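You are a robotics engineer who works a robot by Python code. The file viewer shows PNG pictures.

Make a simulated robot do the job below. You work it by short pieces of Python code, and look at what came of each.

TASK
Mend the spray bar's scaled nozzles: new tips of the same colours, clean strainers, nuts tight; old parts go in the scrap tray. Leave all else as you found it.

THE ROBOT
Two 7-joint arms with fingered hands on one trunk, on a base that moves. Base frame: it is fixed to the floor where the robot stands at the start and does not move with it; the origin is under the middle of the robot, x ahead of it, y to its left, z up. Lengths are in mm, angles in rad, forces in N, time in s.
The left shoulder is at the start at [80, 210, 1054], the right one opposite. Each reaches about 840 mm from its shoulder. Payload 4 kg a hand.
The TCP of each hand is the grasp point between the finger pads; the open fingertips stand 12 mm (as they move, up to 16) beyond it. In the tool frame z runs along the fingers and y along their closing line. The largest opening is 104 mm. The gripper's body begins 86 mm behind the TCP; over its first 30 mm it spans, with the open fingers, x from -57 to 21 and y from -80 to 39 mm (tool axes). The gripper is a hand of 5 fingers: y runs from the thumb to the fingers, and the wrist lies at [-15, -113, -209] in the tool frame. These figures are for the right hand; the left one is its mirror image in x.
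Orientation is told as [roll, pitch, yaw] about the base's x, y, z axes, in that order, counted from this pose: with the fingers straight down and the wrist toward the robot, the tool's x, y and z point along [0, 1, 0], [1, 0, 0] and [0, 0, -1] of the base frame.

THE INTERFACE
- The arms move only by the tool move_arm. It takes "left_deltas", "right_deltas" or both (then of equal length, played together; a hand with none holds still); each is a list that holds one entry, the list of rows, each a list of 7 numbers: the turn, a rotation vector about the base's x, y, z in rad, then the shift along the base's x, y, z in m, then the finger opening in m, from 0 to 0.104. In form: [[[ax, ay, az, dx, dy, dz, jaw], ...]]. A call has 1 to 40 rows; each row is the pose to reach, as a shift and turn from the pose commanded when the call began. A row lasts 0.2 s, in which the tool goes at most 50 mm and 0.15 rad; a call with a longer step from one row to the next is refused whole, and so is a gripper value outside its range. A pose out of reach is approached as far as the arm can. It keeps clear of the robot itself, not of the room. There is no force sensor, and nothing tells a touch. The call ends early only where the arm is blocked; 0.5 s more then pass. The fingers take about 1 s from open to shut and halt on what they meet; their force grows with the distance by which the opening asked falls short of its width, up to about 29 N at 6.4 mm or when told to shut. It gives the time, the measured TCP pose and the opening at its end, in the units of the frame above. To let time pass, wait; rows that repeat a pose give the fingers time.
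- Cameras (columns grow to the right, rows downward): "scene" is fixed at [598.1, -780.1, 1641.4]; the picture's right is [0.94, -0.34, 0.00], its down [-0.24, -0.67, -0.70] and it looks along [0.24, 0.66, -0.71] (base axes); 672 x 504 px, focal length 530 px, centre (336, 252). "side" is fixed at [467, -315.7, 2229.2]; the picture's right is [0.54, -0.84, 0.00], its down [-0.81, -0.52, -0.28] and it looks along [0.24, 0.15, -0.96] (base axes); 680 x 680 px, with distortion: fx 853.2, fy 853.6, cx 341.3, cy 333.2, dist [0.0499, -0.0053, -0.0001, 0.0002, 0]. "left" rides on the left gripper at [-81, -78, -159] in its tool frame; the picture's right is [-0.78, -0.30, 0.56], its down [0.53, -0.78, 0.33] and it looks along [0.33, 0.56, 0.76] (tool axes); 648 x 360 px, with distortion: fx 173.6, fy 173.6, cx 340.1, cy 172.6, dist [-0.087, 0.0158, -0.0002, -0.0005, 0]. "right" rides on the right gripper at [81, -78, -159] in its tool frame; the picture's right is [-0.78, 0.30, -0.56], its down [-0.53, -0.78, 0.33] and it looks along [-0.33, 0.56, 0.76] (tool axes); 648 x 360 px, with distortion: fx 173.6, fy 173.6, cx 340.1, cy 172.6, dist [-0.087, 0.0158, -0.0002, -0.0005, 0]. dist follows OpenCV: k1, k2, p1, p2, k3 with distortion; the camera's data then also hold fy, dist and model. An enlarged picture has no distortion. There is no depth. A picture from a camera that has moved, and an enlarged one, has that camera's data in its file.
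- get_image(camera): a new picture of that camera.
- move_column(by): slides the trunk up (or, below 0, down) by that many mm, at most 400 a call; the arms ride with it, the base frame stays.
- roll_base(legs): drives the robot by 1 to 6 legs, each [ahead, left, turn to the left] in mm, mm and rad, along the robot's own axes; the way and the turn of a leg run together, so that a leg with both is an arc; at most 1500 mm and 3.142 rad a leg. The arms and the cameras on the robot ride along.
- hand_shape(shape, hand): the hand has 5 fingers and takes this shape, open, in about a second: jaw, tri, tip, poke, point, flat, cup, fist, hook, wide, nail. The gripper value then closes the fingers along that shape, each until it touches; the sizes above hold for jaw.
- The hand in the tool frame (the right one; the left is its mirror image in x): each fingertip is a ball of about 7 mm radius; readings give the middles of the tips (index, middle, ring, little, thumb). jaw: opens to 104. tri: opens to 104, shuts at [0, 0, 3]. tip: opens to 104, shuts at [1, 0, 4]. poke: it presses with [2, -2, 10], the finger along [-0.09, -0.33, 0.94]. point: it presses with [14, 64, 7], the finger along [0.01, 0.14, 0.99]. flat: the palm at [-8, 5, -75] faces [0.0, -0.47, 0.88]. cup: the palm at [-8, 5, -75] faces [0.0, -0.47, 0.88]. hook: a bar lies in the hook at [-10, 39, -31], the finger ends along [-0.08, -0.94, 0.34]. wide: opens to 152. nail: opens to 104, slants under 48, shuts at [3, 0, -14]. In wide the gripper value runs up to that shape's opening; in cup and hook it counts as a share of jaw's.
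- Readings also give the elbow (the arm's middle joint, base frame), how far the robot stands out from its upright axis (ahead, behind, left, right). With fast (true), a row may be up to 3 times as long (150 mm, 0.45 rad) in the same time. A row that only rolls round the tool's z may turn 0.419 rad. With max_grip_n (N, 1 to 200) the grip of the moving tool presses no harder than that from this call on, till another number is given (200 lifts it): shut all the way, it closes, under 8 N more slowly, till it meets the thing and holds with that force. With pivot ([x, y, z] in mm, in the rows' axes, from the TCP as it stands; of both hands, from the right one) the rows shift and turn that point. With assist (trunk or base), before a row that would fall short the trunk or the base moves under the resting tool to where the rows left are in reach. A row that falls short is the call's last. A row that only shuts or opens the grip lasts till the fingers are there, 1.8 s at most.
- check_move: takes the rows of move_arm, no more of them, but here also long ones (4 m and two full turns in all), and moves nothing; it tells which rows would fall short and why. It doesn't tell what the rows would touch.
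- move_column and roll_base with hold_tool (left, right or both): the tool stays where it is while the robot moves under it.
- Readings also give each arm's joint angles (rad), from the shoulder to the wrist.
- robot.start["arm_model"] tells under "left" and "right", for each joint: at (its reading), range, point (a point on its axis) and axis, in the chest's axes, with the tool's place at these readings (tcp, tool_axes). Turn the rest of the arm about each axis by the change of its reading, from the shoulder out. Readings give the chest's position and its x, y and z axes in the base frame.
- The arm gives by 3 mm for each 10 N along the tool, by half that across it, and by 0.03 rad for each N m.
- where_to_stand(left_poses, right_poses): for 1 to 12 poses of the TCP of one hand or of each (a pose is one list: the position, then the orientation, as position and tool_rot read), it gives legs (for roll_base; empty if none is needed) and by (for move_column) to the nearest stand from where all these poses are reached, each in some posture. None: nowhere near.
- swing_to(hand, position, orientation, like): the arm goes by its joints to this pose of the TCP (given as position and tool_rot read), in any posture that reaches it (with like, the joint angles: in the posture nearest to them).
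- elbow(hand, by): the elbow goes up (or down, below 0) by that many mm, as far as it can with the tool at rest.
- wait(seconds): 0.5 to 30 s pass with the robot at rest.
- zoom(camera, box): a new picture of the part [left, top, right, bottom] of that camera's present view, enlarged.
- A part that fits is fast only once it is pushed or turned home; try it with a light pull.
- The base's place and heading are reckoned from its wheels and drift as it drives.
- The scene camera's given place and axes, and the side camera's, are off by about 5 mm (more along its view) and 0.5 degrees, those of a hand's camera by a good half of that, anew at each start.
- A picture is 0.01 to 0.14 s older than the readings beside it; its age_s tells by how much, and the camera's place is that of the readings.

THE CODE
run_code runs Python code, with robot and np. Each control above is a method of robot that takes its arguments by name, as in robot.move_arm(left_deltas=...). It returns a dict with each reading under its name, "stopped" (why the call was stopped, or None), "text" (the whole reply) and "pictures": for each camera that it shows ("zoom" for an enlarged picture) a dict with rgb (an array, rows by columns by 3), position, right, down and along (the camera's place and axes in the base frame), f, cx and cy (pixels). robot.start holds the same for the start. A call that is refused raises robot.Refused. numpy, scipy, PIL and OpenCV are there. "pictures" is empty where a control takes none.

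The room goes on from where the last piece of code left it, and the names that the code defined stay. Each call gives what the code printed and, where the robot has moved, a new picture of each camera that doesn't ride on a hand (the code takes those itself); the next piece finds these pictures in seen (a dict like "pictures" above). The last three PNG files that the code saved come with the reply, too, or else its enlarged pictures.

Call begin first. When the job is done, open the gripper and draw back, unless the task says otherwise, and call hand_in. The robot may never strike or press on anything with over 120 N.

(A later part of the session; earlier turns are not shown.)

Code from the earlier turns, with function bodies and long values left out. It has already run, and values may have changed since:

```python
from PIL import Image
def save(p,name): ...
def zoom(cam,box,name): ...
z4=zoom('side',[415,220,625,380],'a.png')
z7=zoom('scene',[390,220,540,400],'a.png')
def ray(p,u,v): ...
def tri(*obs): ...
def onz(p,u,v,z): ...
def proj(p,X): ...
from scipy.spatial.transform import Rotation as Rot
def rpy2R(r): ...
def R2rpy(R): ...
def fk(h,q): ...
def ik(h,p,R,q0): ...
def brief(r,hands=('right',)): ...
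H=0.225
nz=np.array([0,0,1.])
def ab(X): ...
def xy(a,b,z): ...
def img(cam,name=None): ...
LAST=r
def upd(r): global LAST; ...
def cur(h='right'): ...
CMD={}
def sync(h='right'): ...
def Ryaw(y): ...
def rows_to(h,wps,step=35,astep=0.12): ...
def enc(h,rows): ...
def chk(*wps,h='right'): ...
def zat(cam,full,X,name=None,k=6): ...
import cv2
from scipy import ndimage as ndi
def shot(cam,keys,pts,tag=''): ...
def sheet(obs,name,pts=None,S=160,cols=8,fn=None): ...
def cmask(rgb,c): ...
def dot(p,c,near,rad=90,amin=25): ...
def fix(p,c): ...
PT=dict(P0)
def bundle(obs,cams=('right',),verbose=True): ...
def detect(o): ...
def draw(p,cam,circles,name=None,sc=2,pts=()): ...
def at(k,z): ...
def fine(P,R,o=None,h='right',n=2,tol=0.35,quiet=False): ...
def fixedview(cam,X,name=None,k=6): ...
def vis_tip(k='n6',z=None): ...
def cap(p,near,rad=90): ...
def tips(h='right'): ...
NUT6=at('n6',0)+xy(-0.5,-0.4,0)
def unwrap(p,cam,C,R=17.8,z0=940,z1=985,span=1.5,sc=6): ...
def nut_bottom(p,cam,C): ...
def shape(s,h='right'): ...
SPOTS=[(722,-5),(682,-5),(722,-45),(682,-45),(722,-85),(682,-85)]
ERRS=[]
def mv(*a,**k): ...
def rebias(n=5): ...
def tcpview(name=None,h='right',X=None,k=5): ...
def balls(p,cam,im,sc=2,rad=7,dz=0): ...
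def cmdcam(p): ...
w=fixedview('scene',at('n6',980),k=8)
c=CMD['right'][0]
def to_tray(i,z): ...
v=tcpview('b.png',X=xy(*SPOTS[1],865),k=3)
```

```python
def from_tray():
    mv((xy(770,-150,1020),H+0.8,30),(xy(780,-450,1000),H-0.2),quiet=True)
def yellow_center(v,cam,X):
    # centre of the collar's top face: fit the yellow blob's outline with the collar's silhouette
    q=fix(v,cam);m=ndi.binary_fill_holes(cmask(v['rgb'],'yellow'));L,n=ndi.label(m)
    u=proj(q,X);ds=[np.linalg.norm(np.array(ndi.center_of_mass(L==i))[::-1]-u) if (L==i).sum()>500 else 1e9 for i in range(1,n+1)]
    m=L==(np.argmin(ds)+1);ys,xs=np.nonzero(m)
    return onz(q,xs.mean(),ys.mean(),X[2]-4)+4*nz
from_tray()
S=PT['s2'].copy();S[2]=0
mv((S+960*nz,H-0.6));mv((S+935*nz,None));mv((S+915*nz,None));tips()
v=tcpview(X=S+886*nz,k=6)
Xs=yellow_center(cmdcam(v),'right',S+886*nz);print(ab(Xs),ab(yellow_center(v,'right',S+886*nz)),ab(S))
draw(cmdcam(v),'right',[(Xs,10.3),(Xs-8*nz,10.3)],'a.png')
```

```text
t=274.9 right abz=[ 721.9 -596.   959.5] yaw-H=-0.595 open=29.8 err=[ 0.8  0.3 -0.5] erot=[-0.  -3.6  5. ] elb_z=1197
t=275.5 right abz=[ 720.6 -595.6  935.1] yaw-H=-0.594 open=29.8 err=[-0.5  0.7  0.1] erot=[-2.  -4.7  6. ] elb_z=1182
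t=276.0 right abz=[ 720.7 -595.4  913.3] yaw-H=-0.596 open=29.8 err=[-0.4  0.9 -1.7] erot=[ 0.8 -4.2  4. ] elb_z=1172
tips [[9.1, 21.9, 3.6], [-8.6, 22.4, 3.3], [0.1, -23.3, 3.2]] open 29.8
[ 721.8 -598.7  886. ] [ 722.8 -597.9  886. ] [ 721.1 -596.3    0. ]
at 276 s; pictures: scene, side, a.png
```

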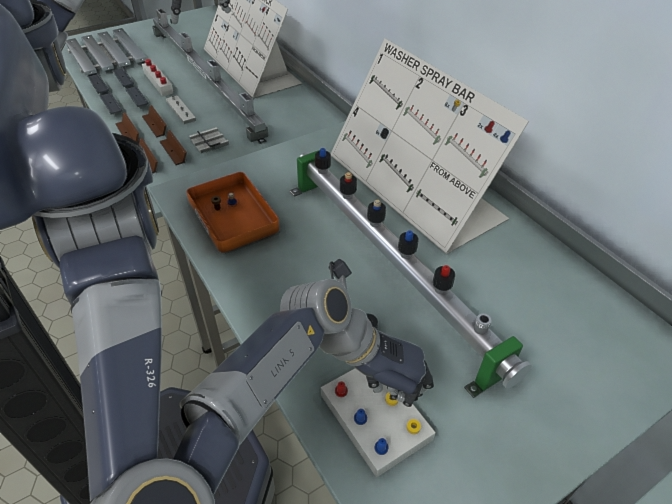

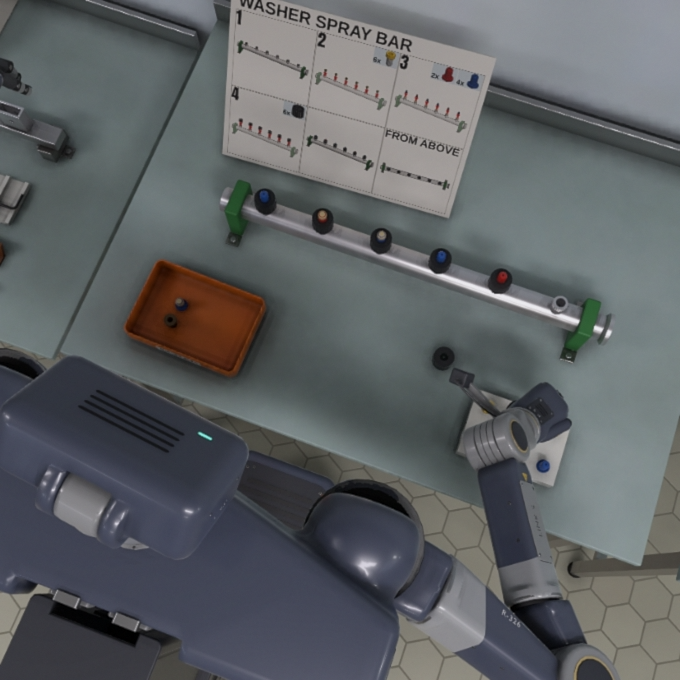

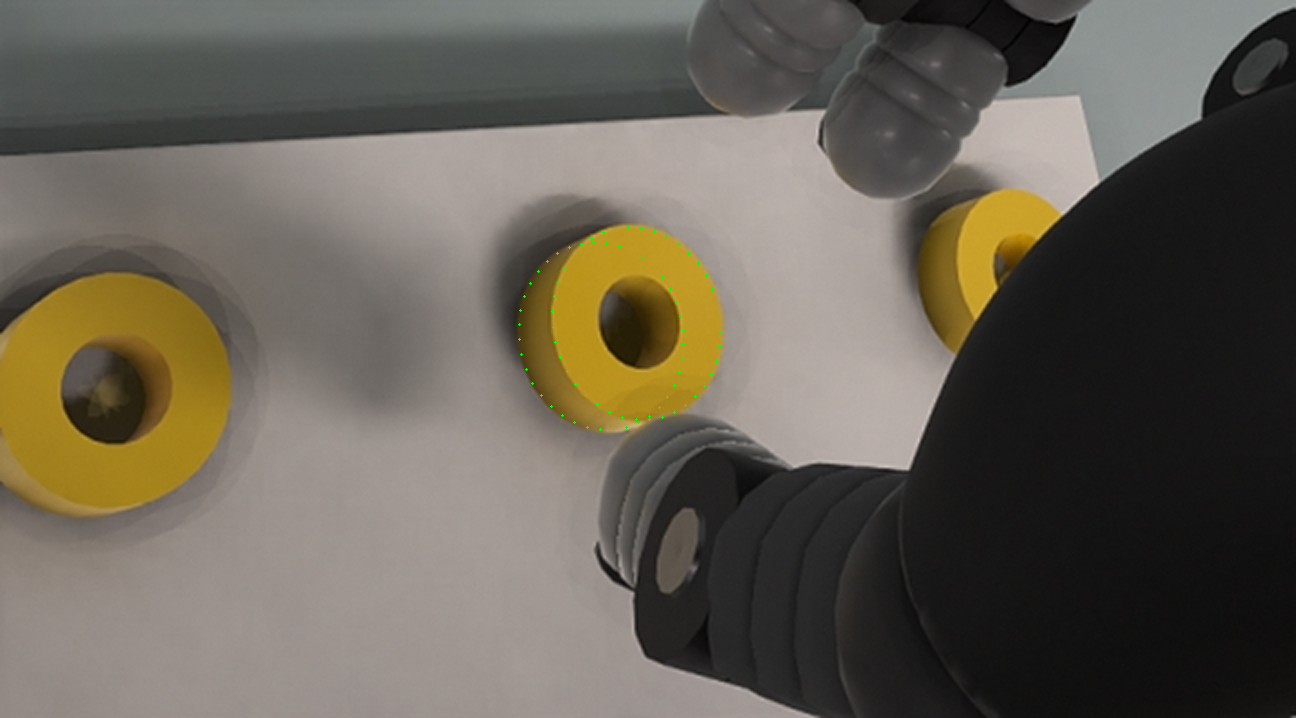

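```python
def blob(v,cam,X,c='yellow'):
    q=fix(v,cam);m=ndi.binary_fill_holes(cmask(v['rgb'],c));L,n=ndi.label(m)
    u=proj(q,X);ds=[np.linalg.norm(np.array(ndi.center_of_mass(L==i))[::-1]-u) if (L==i).sum()>500 else 1e9 for i in range(1,n+1)]
    ys,xs=np.nonzero(L==(np.argmin(ds)+1));return q,xs.mean(),ys.mean()
o1=blob(cmdcam(v),'right',S+882*nz)
mv((S+915*nz,H-1.4));mv((S+905*nz,None));tips()
v=tcpview(X=S+886*nz,k=6);w=fixedview('scene',S+890*nz,k=8)
o2=blob(cmdcam(v),'right',S+882*nz)
X,e=tri(o1,o2);print(ab(X),e,ab(onz(*o2,882)),ab(onz(*blob(v,'right',S+882*nz),882)))
draw(cmdcam(v),'right',[(S+886*nz,10.3),(S+878*nz,10.3)],'a.png')
im=draw(w,'scene',[(S+886*nz,10.3)]);balls(w,'scene',im,dz=2);Image.fromarray(im).save('b.png')
```

```text
t=277.9 right abz=[ 721.  -595.3  913.4] yaw-H=-1.400 open=29.8 err=[-0.2  1.  -1.6] erot=[-4.1  0.3 -0. ] elb_z=1089
t=278.5 right abz=[ 720.6 -594.1  904.7] yaw-H=-1.399 open=29.8 err=[-0.5  2.1 -0.3] erot=[-6.1 -0.   1. ] elb_z=1082
tips [[9.1, 21.9, 3.6], [-8.6, 22.4, 3.3], [0.1, -23.3, 3.2]] open 29.8
[ 721.8 -598.   882.6] [np.float64(0.33745165152696127), np.float64(0.337451651527314)] [ 721.7 -597.9  882. ] [ 721.1 -596.4  882. ]
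at 279 s; pictures: scene, side, a.png, b.png
```

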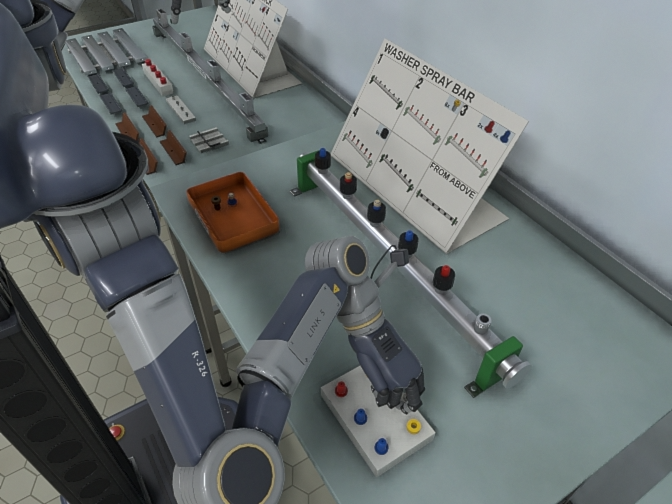

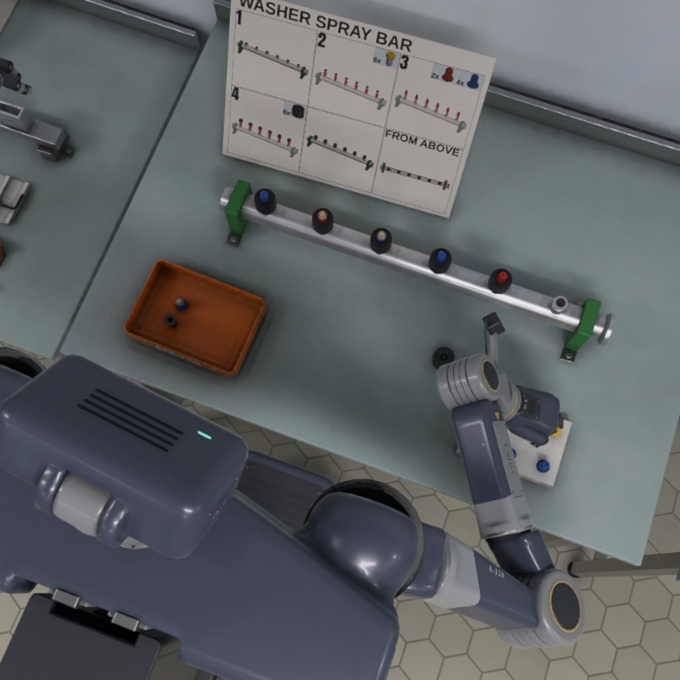

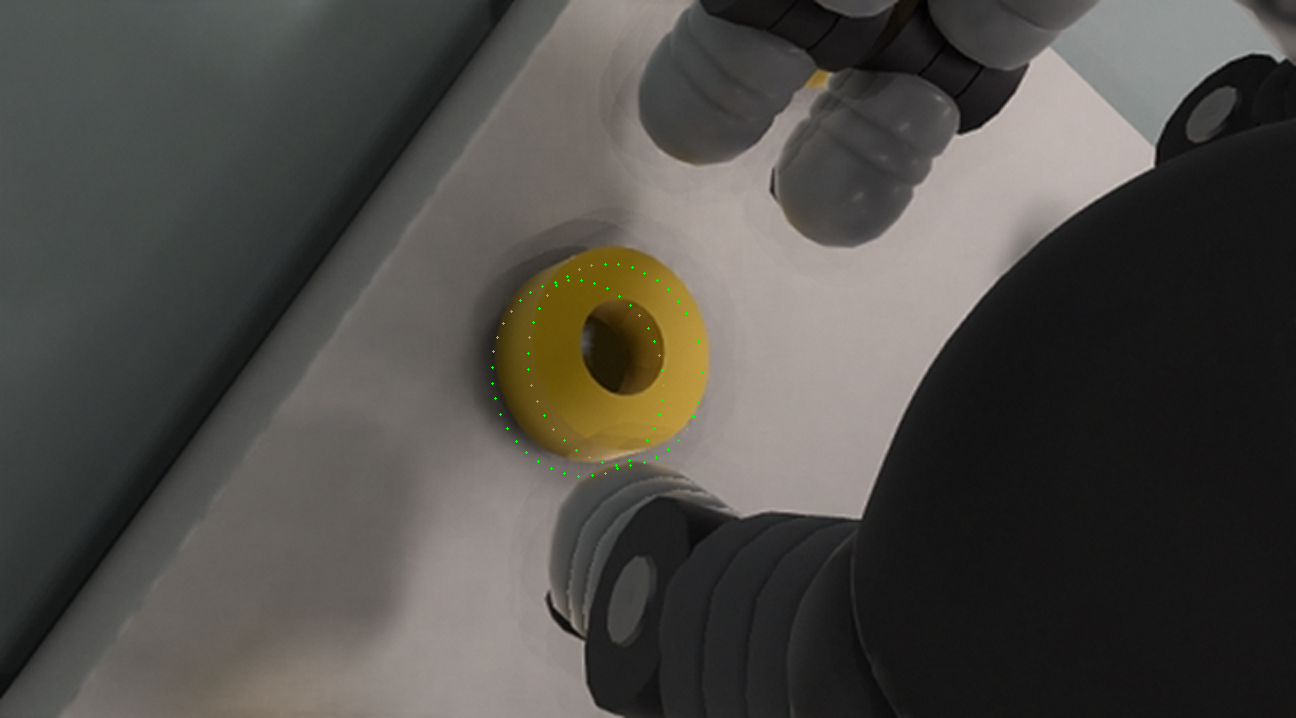

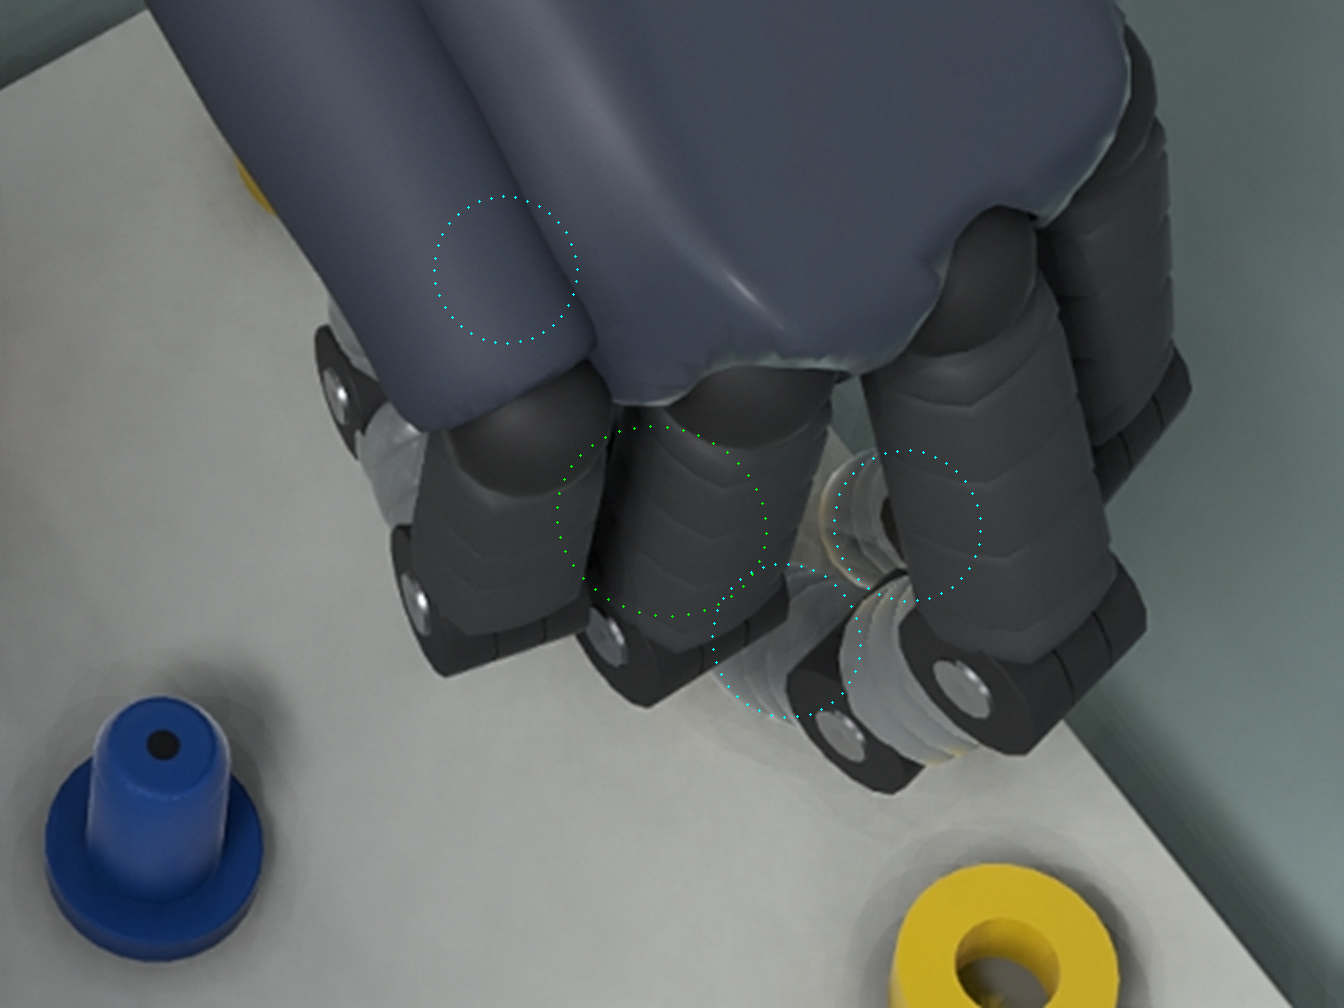

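```python
S=xy(721.8,-598,0)
mv((S+895*nz,None),step=6);mv((S+888*nz,None),step=3);tips()
mv((S+884.8*nz,None),step=2);tips()
mv((None,None,0),max_grip_n=5);tips()
v=tcpview('a.png',k=6)
mv((S+893*nz,None),step=2);tips()
v=tcpview('b.png',k=6)
```

```text
t=279.3 right abz=[ 721.1 -596.5  895.5] yaw-H=-1.399 open=29.8 err=[-0.7  1.5  0.5] erot=[-6.1 -0.   1. ] elb_z=1082
t=280.2 right abz=[ 722.2 -597.4  887.9] yaw-H=-1.399 open=30.2 err=[ 0.4  0.6 -0.1] erot=[-6.1 -0.   1. ] elb_z=1079
tips [[9.1, 21.9, 3.6], [-8.6, 22.4, 3.3], [0.1, -23.3, 3.2]] open 30.2
t=280.9 right abz=[ 722.4 -597.   887.6] yaw-H=-1.399 open=30.8 err=[0.6 1.  2.8] erot=[-1.8 -1.3  1. ] elb_z=1079
tips [[9.1, 21.9, 3.6], [-8.6, 22.4, 3.3], [0.1, -23.3, 3.2]] open 30.8
t=282.6 right abz=[ 721.5 -595.6  887.6] yaw-H=-1.397 open=9.3 err=[-0.3  2.4  2.8] erot=[-1.5 -3.3  3. ] elb_z=1080
tips [[10.0, 11.1, 3.9], [-8.5, 12.1, 4.0], [0.2, -15.5, 3.7]] open 9.3
t=284.0 right abz=[ 722.2 -596.   892.5] yaw-H=-1.399 open=8.9 err=[ 0.4  2.  -0.5] erot=[-5.1  0.1  1. ] elb_z=1081
tips [[10.0, 11.1, 3.9], [-8.5, 12.1, 4.0], [0.2, -15.5, 3.7]] open 8.9
at 284 s; pictures: scene, side, a.png, b.png
```

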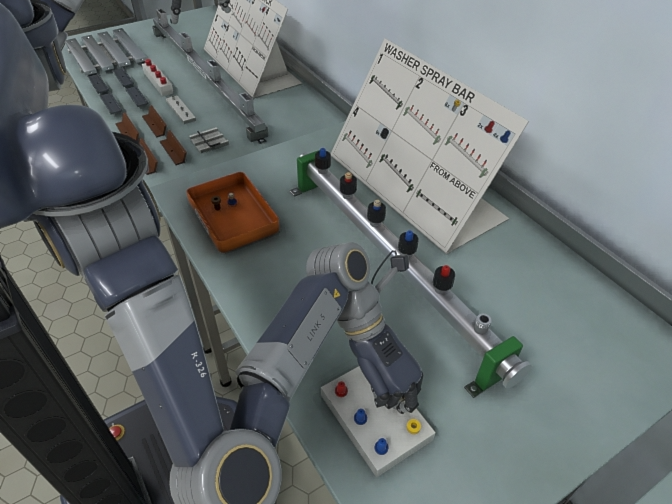

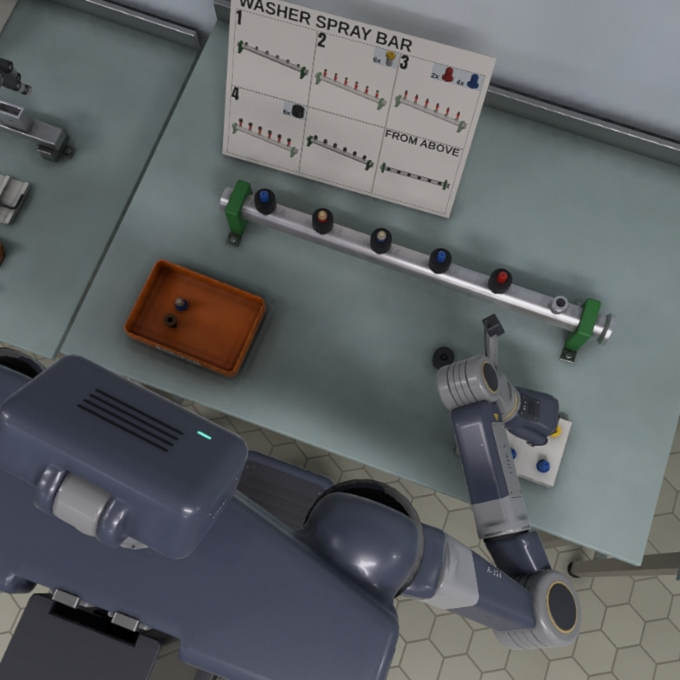

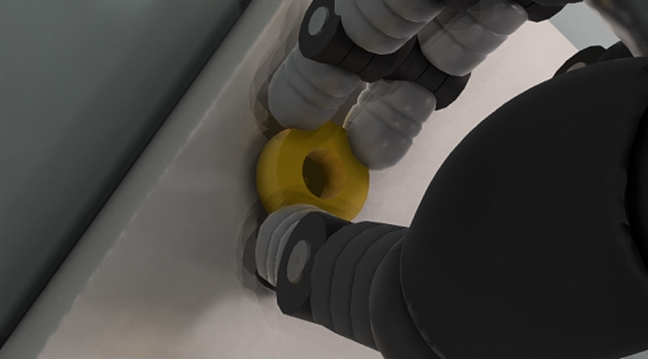

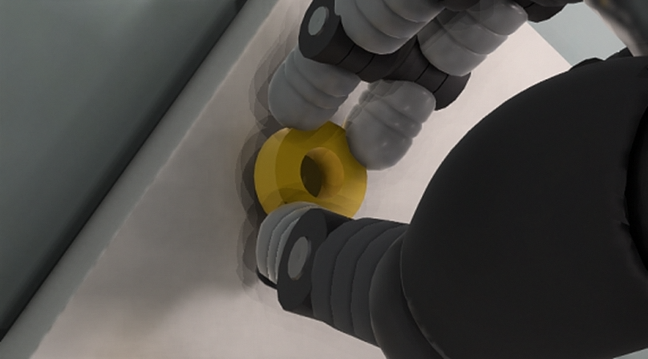

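```python
def yc(v):
    q,u,vv=blob(cmdcam(v),'right',CMD['right'][0]-3*nz);return np.array([u-v['cx'],vv-v['cy']])
print(yc(v))
mv((S+900*nz,None),step=2);v=tcpview(k=6);print(yc(v));tips()
upd(robot.wait(seconds=4));v=tcpview('a.png',k=6);print(yc(v));tips()
```

```text
[-45.1 184.8]
t=285.1 right abz=[ 721.4 -595.8  899.5] yaw-H=-1.395 open=8.9 err=[-0.4  2.2 -0.5] erot=[-3.9 -0.7  5. ] elb_z=1082
[-46.2 185.3]
tips [[10.0, 11.1, 3.9], [-8.5, 12.1, 4.0], [0.2, -15.5, 3.7]] open 8.9
[-44.8 183.3]
tips [[10.0, 11.1, 3.9], [-9.0, 12.5, 3.9], [0.7, -15.9, 3.4]] open 10.4
at 289 s; pictures: scene, side, a.png
```

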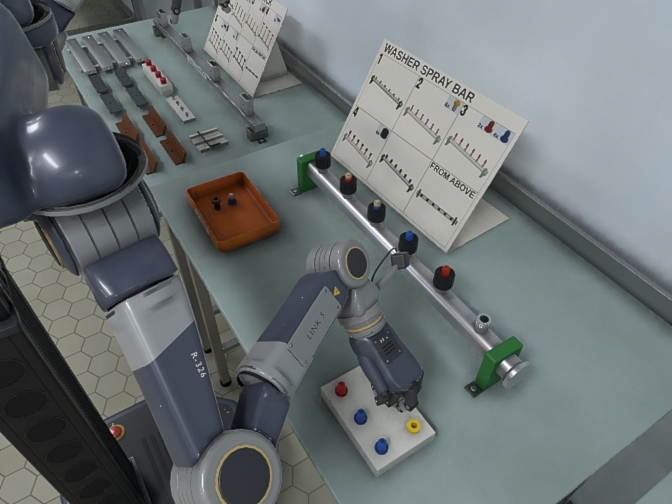

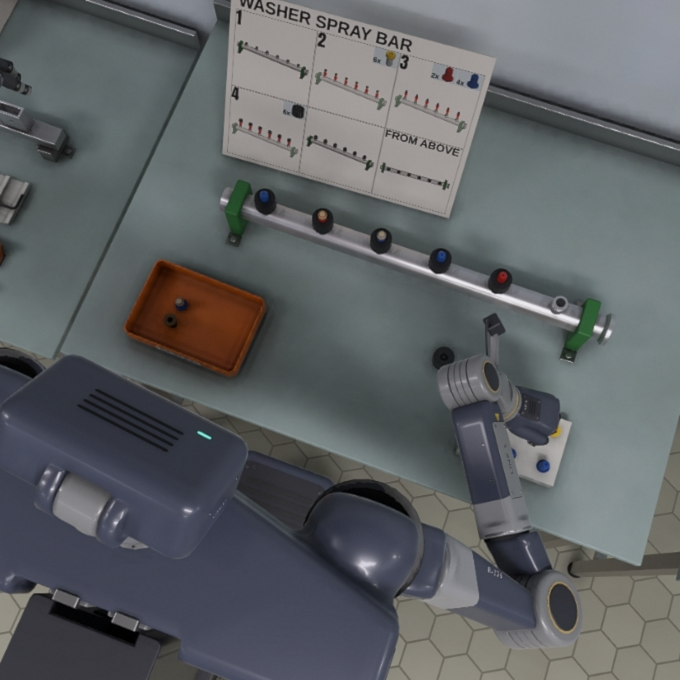

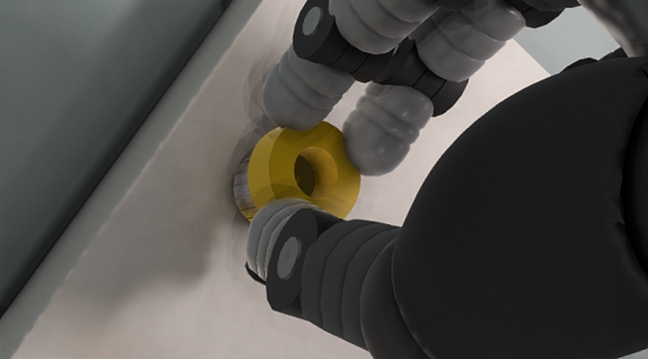

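```python
mv((S+925*nz,None),step=4);mv((S+1010*nz,None),(xy(800,-595,1030),H-1.0),(NUT6+1030*nz,H-0.6),step=20,astep=0.08);tips()
mv((NUT6+997*nz,None),step=8);tips()
v=tcpview(k=6);w=fixedview('scene',at('n6',978),k=8)
c=CMD['right'][0]
C=[(NUT6+959*nz,7.6),(c-1.2*nz,10.3),(c-9.2*nz,10.3),(c-29*nz,6.8,(255,0,255))]
draw(cmdcam(v),'right',C,'a.png');draw(w,'scene',C,'b.png')
```

```text
t=291.0 right abz=[ 721.2 -596.5  925. ] yaw-H=-1.399 open=9.0 err=[-0.6  1.5  0. ] erot=[-5.3  1.1  1. ] elb_z=1091
t=294.7 right abz=[ 900.7 -589.4 1028.9] yaw-H=-0.600 open=0.0 err=[-0.1  2.9 -1.1] erot=[-2.  -4.7  0. ] elb_z=1229
tips [[7.5, 4.3, 4.2], [-8.7, 3.9, 4.1], [0.2, -4.8, 2.9]] open 0.0
t=296.2 right abz=[ 900.8 -590.4  996.9] yaw-H=-0.602 open=0.0 err=[-0.   2.  -0.1] erot=[-3.4 -4.9 -2. ] elb_z=1216
tips [[8.3, 3.4, 4.8], [-8.7, 3.9, 4.1], [0.2, -4.8, 2.9]] open 0.0
at 297 s; pictures: scene, side, a.png, b.png
```

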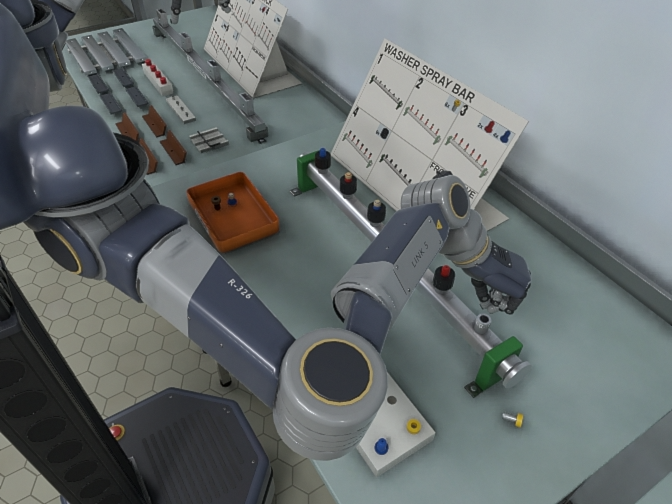

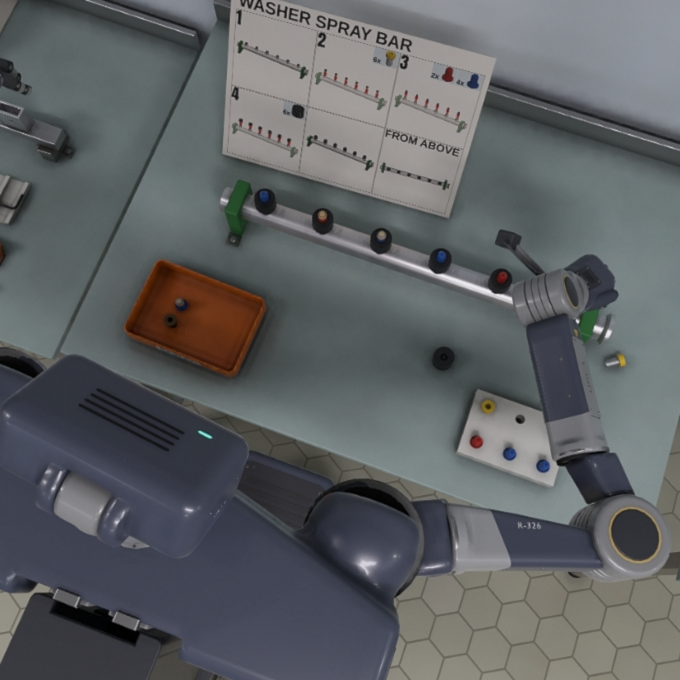

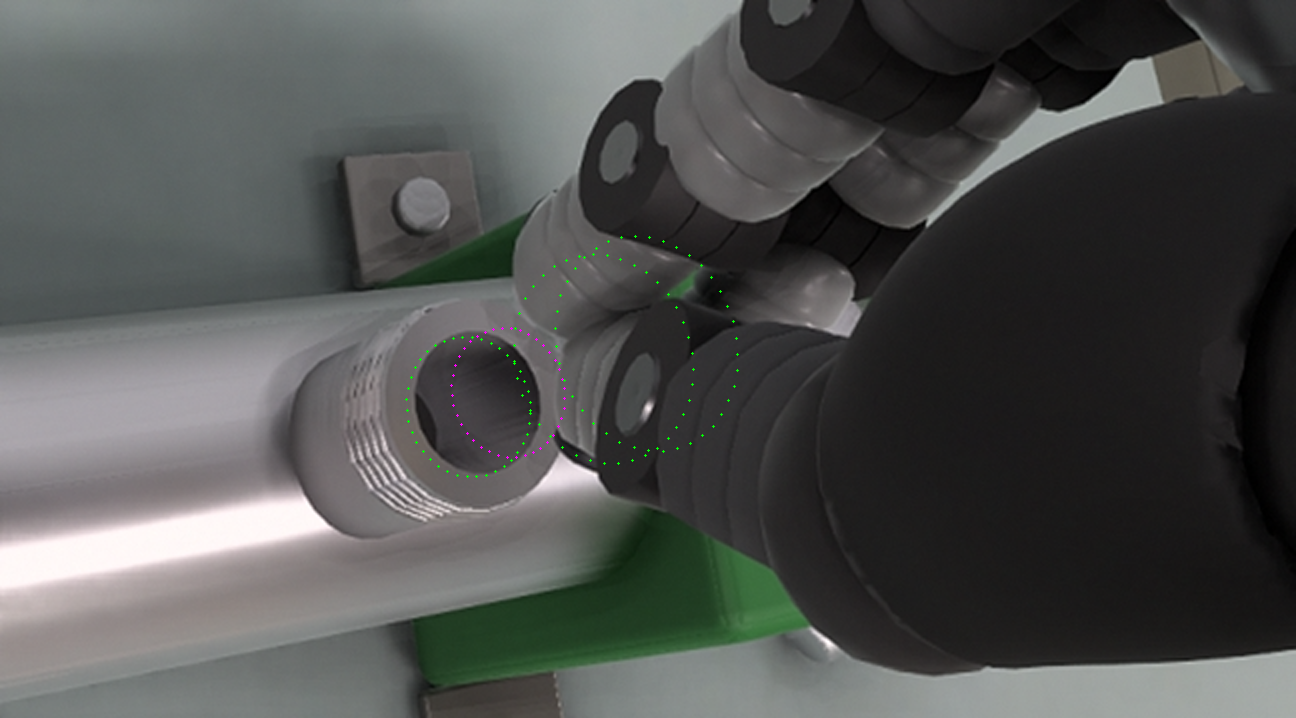

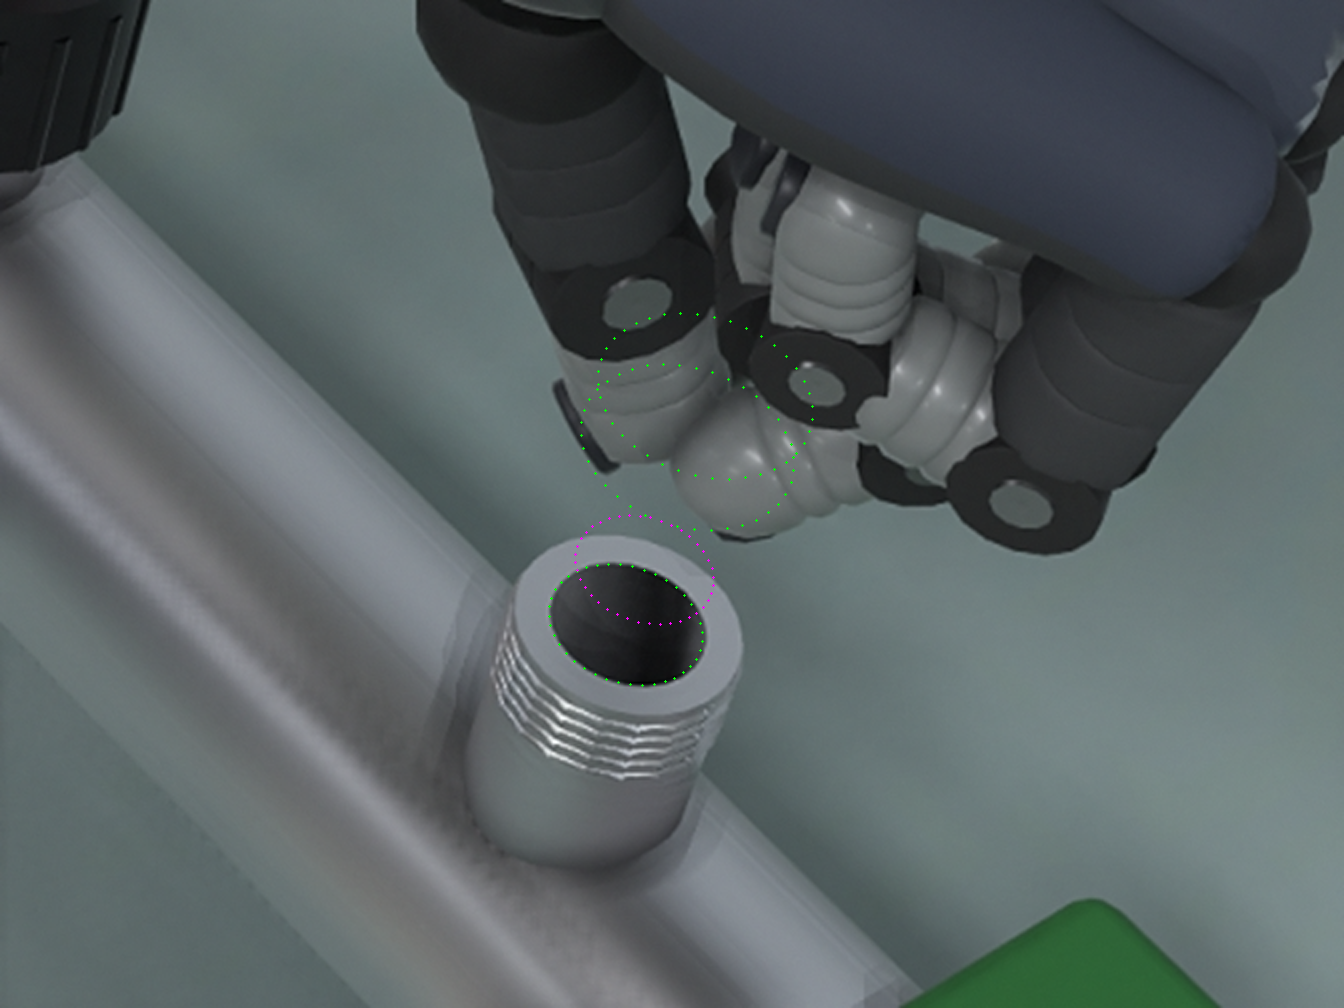

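```python
mv((NUT6+1040*nz,None,40),(xy(800,-480,1040),H-0.3),step=25)
Xf=onz(fix(seen['scene'],'scene'),513,419,865);print(ab(Xf))
w=fixedview('scene',Xf,'a.png',k=8);ws=fixedview('side',Xf,'b.png',k=8)
```

```text
t=301.1 right abz=[ 797.5 -477.9 1038.6] yaw-H=-0.302 open=40.9 err=[-2.5  2.1 -1.4] erot=[-4.3 -3.9 -2. ] elb_z=1234
[ 868.3 -719.7  865. ]
at 301 s; pictures: scene, side, a.png, b.png
```

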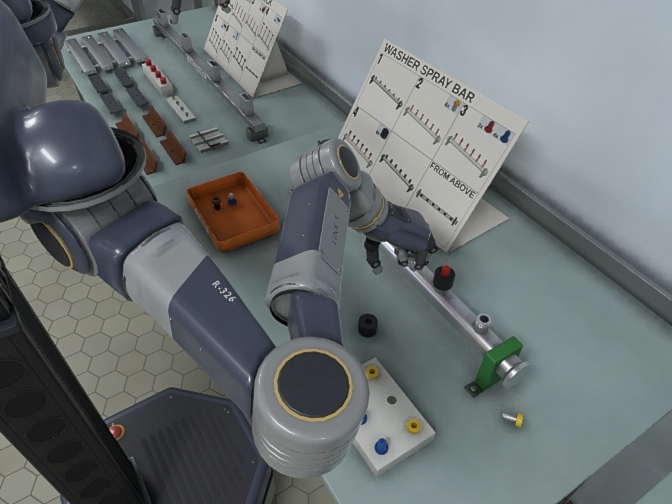

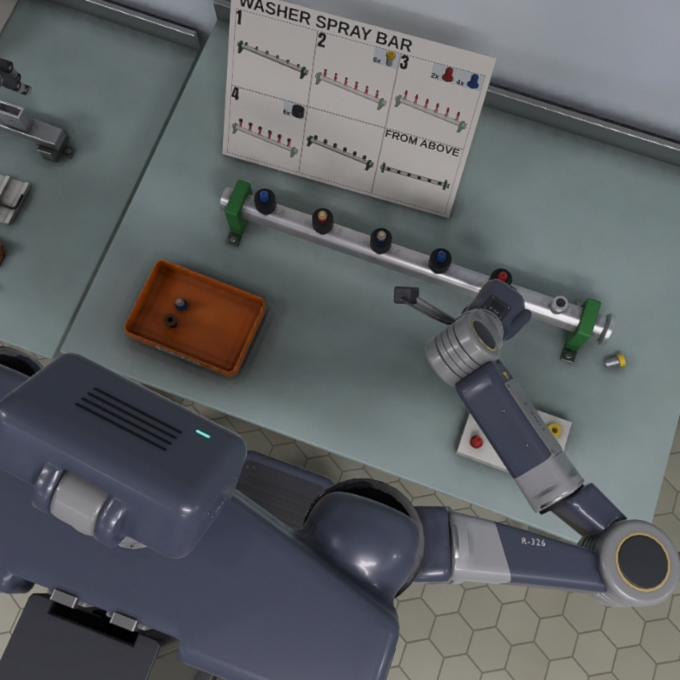

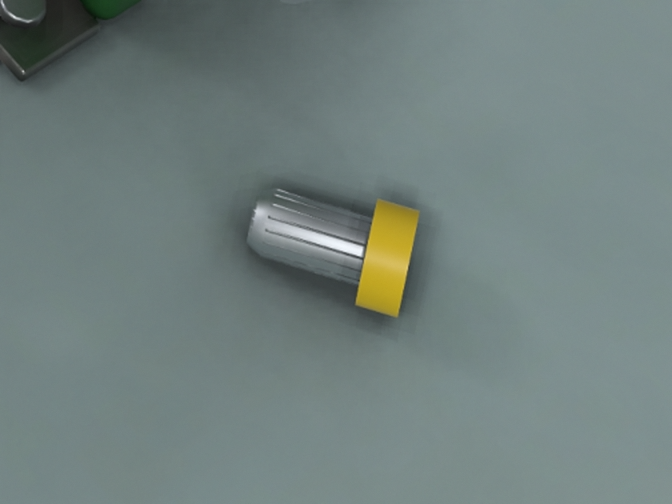

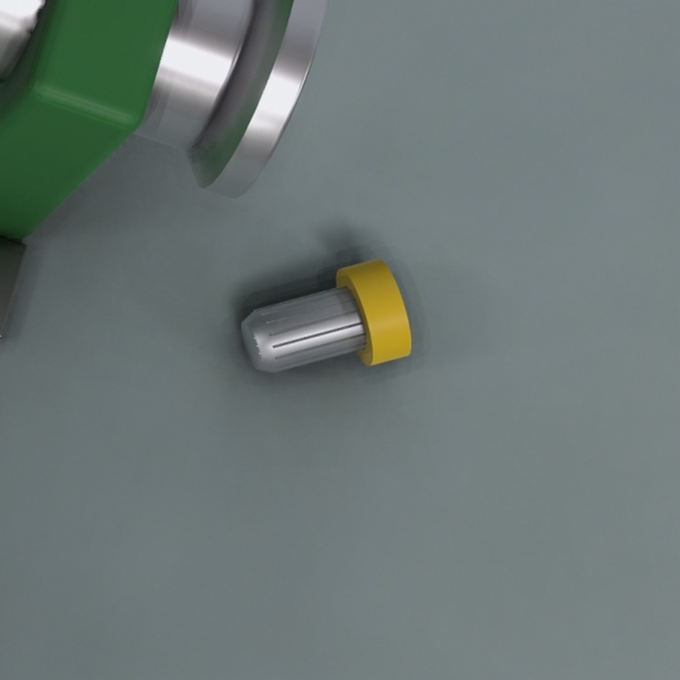

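```python
qa,qb=fix(w,'scene'),fix(ws,'side')
Cc,e=tri(blob(w,'scene',Xf),blob(ws,'side',Xf));print('collar',ab(Cc),e)
Eb,e=tri((qa,251,223),(qb,250,344));print('end',ab(Eb),e)
ax=Cc-Eb;print(np.linalg.norm(ax),ab(ax/np.linalg.norm(ax))*100)
for uv4,uv7 in (((634,437),(483,433)),):
    print('flange',ab(tri((fix(z4,'side'),*uv4),(fix(z7,'scene'),*uv7))[0]))
sd_=fix(robot.start['pictures']['side'],'side')
print('table right edge',ab(onz(sd_,640,563,855)),ab(onz(sd_,679,420,855)))
print(LAST['chest position'])
```

```text
collar [ 876.8 -726.4  863.5] [np.float64(0.5679100847620985), np.float64(0.5679100847618755)]
end [ 863.4 -704.8  856.1] [np.float64(0.3742768320984903), np.float64(0.3742768320983516)]
26.45033314098079 [ 50.4 -81.7  28.1]
flange [ 897.  -683.9  922.2]
table right edge [ 573.3 -836.9  855. ] [ 813.8 -841.4  855. ]
[387.9, -126.8, 1272.3]
at 301 s; pictures: none, as the robot has not moved
```

```python
def Rl(yaw,phi): return Ryaw(yaw)@Rot.from_rotvec([0,-phi,0]).as_matrix()
d2r=np.pi/180
Pf=xy(876.8,-726.4,866)
for beta in (10,20,30):
    R=Rl(H+0.553,-beta*d2r);print('pick lean',beta)
    rows=rows_to('right',[(xy(850,-650,1040),H+0.3),(Pf-R[:,2]*120,R),(Pf,R)],step=100,astep=0.3)
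    print('  ',robot.check_move(right_deltas=enc('right',rows))['text'].split('\n')[0][:400])
for yaw in (0.9,1.3,1.7):
  for phi in (45,60,70):
    R=Rl(H+yaw,phi*d2r)
    rows=rows_to('right',[(xy(820,-600,1040),H+0.6),(NUT6+1030*nz,R),(NUT6+963*nz,R)],step=100,astep=0.3)
    print(yaw,phi,robot.check_move(right_deltas=enc('right',rows))['text'].split('\n')[0][:400])
```

```text
pick lean 10
   every row is in reach
pick lean 20
   right hand would fall short: row 4, 5, 6 (row 4: joint 4 at its end (1 is at the shoulder); short by 24.0 mm and 0.07 rad; the last pose is in reach with the trunk moved by -150.0 mm; with assist the robot looks for a place from which the rows are in reach)
pick lean 30
   right hand would fall short: row 4, 5, 6 (row 4: joint 4 at its end (1 is at the shoulder); short by 54.0 mm and 0.192 rad; no clear posture reaches the last pose from here; it does with the base 0.0 mm ahead and -100.0 to the left and the trunk moved by -150.0; it does with the tool turned by [-0.367, -0.367, 0.0] rad about the base axes; with assist the robot looks for a place from which the row
0.9 45 every row is in reach
0.9 60 every row is in reach
0.9 70 every row is in reach
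1.3 45 every row is in reach
1.3 60 every row is in reach
1.3 70 every row is in reach
1.7 45 every row is in reach
1.7 60 every row is in reach
1.7 70 every row is in reach
at 301 s; pictures: scene, side
```

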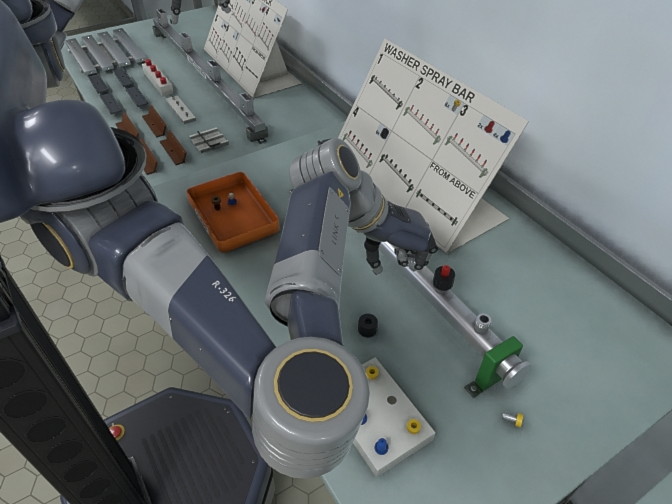

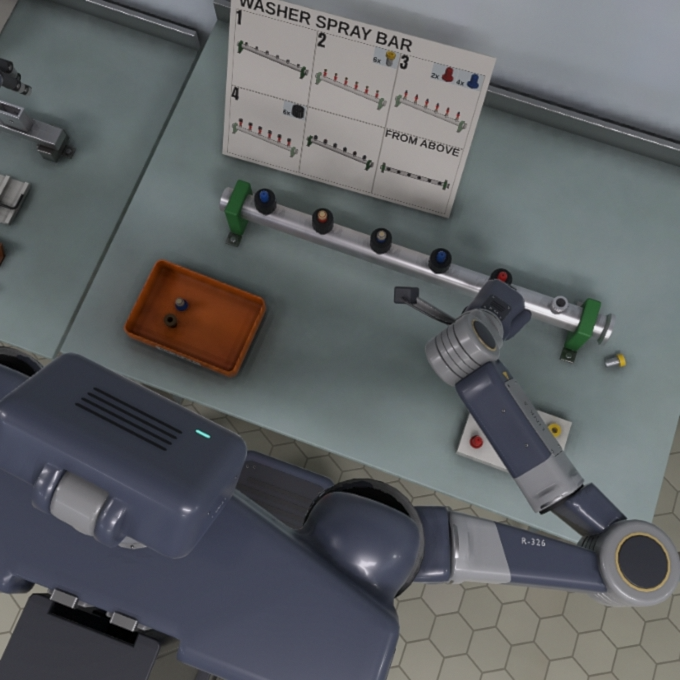

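```python
shape('tip')
mv((None,None,38),quiet=True)
mv((xy(800,230,1250),H),h='left')
mv((xy(820,-560,1120),H+0.2))
z0=LAST['chest position'][2]
r=upd(robot.move_column(by=-70));brief(r,('left','right'));sync();sync('left');ERRS.clear()
mv((xy(820,-560,1120),H+0.2))
r=upd(robot.move_column(by=-60));brief(r,('left','right'));sync();sync('left');ERRS.clear()
print(r['chest position'])
BETA=17*d2r;Rp=Rl(H+0.553,-BETA)
rows=rows_to('right',[(xy(850,-680,1040),H+0.5),(Pf-Rp[:,2]*120,Rp),(Pf,Rp)],step=100,astep=0.3)
print(robot.check_move(right_deltas=enc('right',rows))['text'])
```

```text
[[1.1, 57.8, 1.5], [-8.4, -4.4, -42.8], [-24.4, -6.9, -55.4], [-36.8, -7.3, -62.1], [0.5, -58.7, 2.3]] 99.0
t=304.9 left abz=[ 799.8  228.6 1250.6] yaw-H=0.002 open=103.8 err=[-0.2 -1.4  0.6] erot=[ 0. -5.  2.] elb_z=1229
t=306.4 right abz=[ 821.  -559.7 1118.8] yaw-H=0.200 open=39.2 err=[ 1.   0.3 -1.2] erot=[-4.9 -6.1 -0. ] elb_z=1260
t=307.8 stopped=None | left p=[725.7, 403.2, 1181.3] rot=[0.0, -0.005, 0.227] open=103.8| right p=[924.7, -362.5, 1050.1] rot=[-0.006, -0.004, 0.422] open=39.2
t=308.6 right abz=[ 819.  -558.7 1121.4] yaw-H=0.205 open=39.2 err=[-1.   1.3  1.4] erot=[ 7.7 -2.5  5. ] elb_z=1225
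t=309.9 stopped=None | left p=[726.1, 400.8, 1122.2] rot=[0.0, -0.005, 0.225] open=103.8| right p=[923.5, -362.5, 1060.6] rot=[0.007, -0.004, 0.431] open=39.2
[389.9, -126.3, 1147.3]
right hand would fall short: row 4, 5 (row 4: joint 4 at its end (1 is at the shoulder); short by 12.0 mm and 0.035 rad; another posture of the arm reaches the last pose; with assist the robot looks for a place from which the rows are in reach)
right fingertips at the last pose, as now bent (base frame): [[1034.0, -493.0, 862.0], [1029.0, -531.0, 908.0], [1039.0, -545.0, 911.0], [1047.0, -555.0, 914.0], [996.0, -530.0, 863.0]]
at 310 s; pictures: scene, side
```

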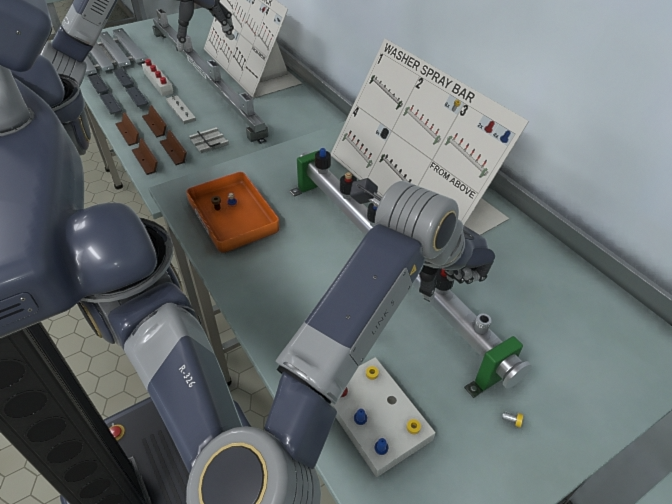

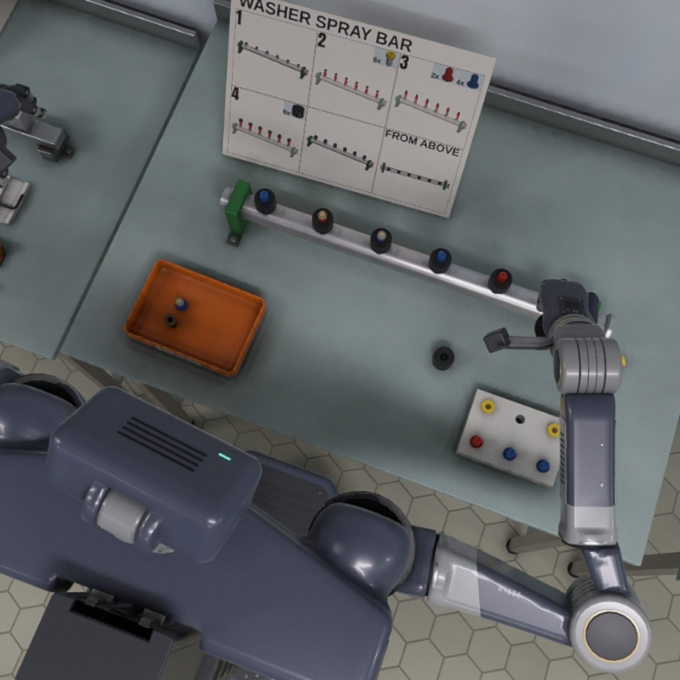

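```python
BETA=15*d2r;Rp=Rl(H+0.553,-BETA)
wps=[(xy(850,-690,1020),H+0.45),(Pf+65*nz,Rp)]
rows=rows_to('right',wps+[(Pf,Rp)],step=100,astep=0.3)
t=robot.check_move(right_deltas=enc('right',rows))['text'];print(t)
if t.startswith('every'):
    r=mv(*wps,step=20,astep=0.08);print(r['right_joint angles'],r['chest position']);tips()
    v1=tcpview('a.png',X=Pf,k=5);c1=cmdcam(v1)
    w=fixedview('scene',Pf+30*nz,'b.png',k=4)
```

```text
every row is in reach
right fingertips at the last pose, as now bent (base frame): [[1034.0, -493.0, 862.0], [1028.0, -530.0, 909.0], [1038.0, -544.0, 912.0], [1046.0, -554.0, 916.0], [996.0, -530.0, 863.0]]
t=313.0 right abz=[ 875.7 -725.4  930.4] yaw-H=0.555 open=39.2 err=[-1.1  1.  -0.6] erot=[-1.9  3.5  2. ] elb_z=1102
[1.054, 1.452, -1.182, 0.478, 1.857, -1.574, -1.052] [388.4, -125.8, 1144.6]
tips [[0.4, 26.9, 4.3], [-8.5, -3.4, -47.4], [-1.1, -26.3, 3.1]] open 39.2
at 313 s; pictures: scene, side, a.png, b.png
```

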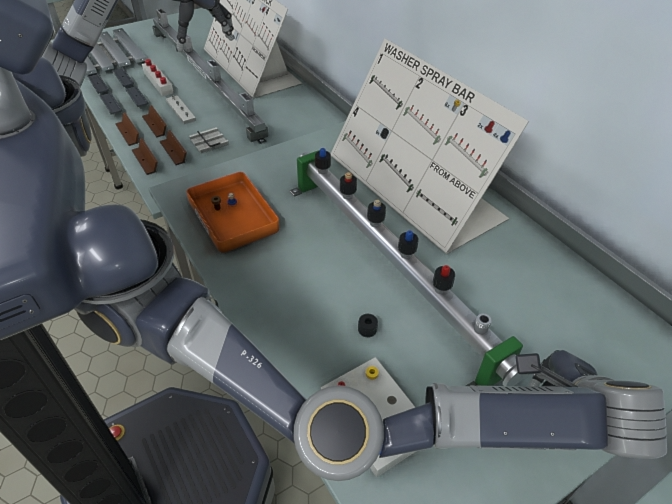

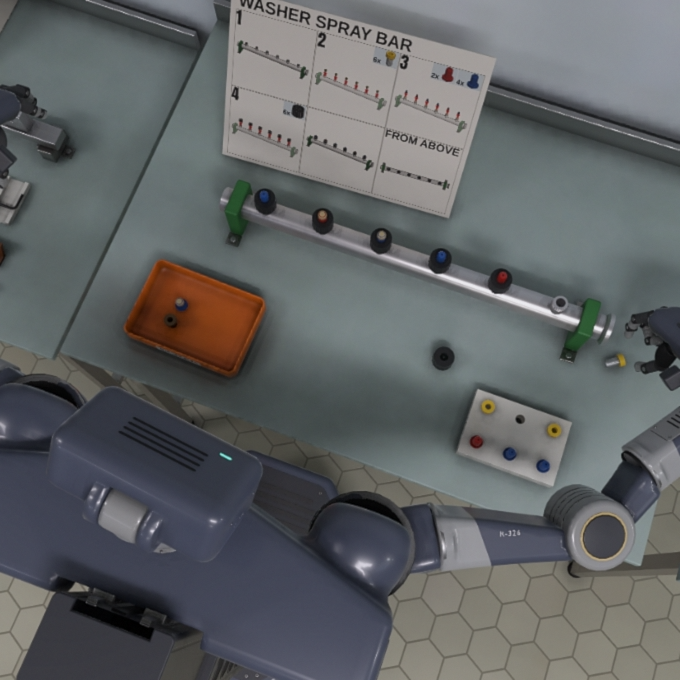

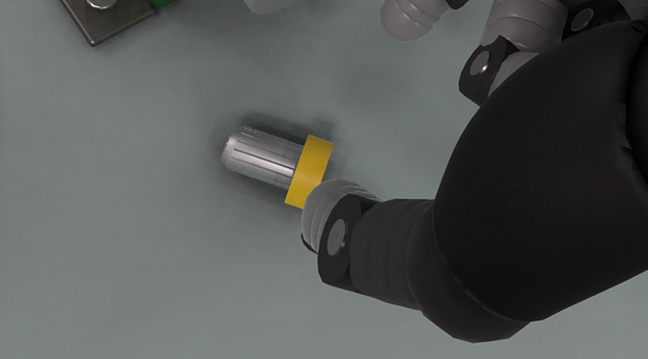

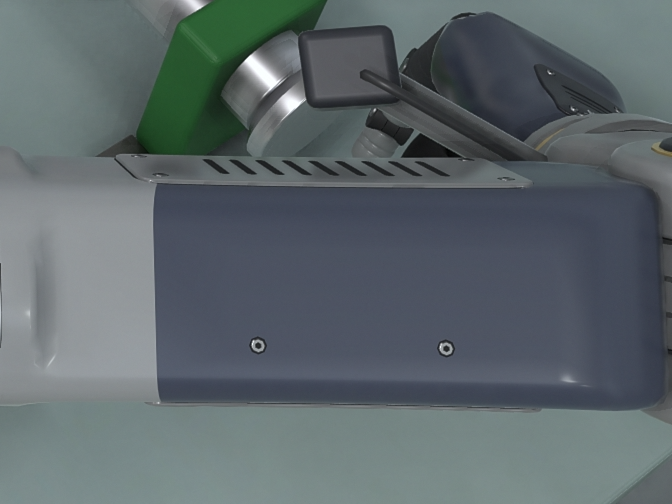

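```python
def circ3(C,axis,r,n=40):
    axis=axis/np.linalg.norm(axis);e1=np.cross(axis,[0.3,0.5,0.8]);e1/=np.linalg.norm(e1);e2=np.cross(axis,e1)
    return [C+r*(e1*np.cos(t)+e2*np.sin(t)) for t in np.linspace(0,2*np.pi,n,endpoint=False)]
def dots(p,cam,im,pts,col=(0,255,0),sc=2):
    q=fix(p,cam)
    for X in pts:
        u,vv=(proj(q,X)+.5)*sc-.5;cv2.circle(im,(int(round(u)),int(round(vv))),1,col,-1)
    return im
def strainer_pts(C,u): return circ3(C+4*u,u,10.3)+circ3(C-4*u,u,10.3)+circ3(C-23*u,u,6.8,24)+circ3(C-26*u,u,4,16)
U=xy(0.517,-0.838,0.17)
mv((Pf+22*nz,Rp),step=10);tips()
v2=tcpview(X=Pf,k=6);c2=cmdcam(v2)
Cc=onz(*blob(c2,'right',Pf),865.7);print(ab(Cc),ab(onz(*blob(v2,'right',Pf),865.7)))
im=draw(c2,'right',[]);dots(c2,'right',im,strainer_pts(Cc,U));balls(c2,'right',im,dz=2.5);Image.fromarray(im).save('a.png')
ws=fixedview('side',Pf,k=8);im=draw(ws,'side',[]);dots(ws,'side',im,strainer_pts(Pf,U));balls(ws,'side',im,dz=1.5);Image.fromarray(im).save('b.png')
```

```text
t=314.5 right abz=[ 876.7 -726.6  886.7] yaw-H=0.551 open=39.2 err=[-0.1 -0.2 -1.3] erot=[-3.6  2.5 -2. ] elb_z=1085
tips [[0.4, 26.9, 4.3], [-8.5, -3.4, -47.4], [-1.1, -26.3, 3.1]] open 39.2
[ 877.3 -726.3  865.7] [ 875.1 -726.1  865.7]
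at 314 s; pictures: scene, side, a.png, b.png
```

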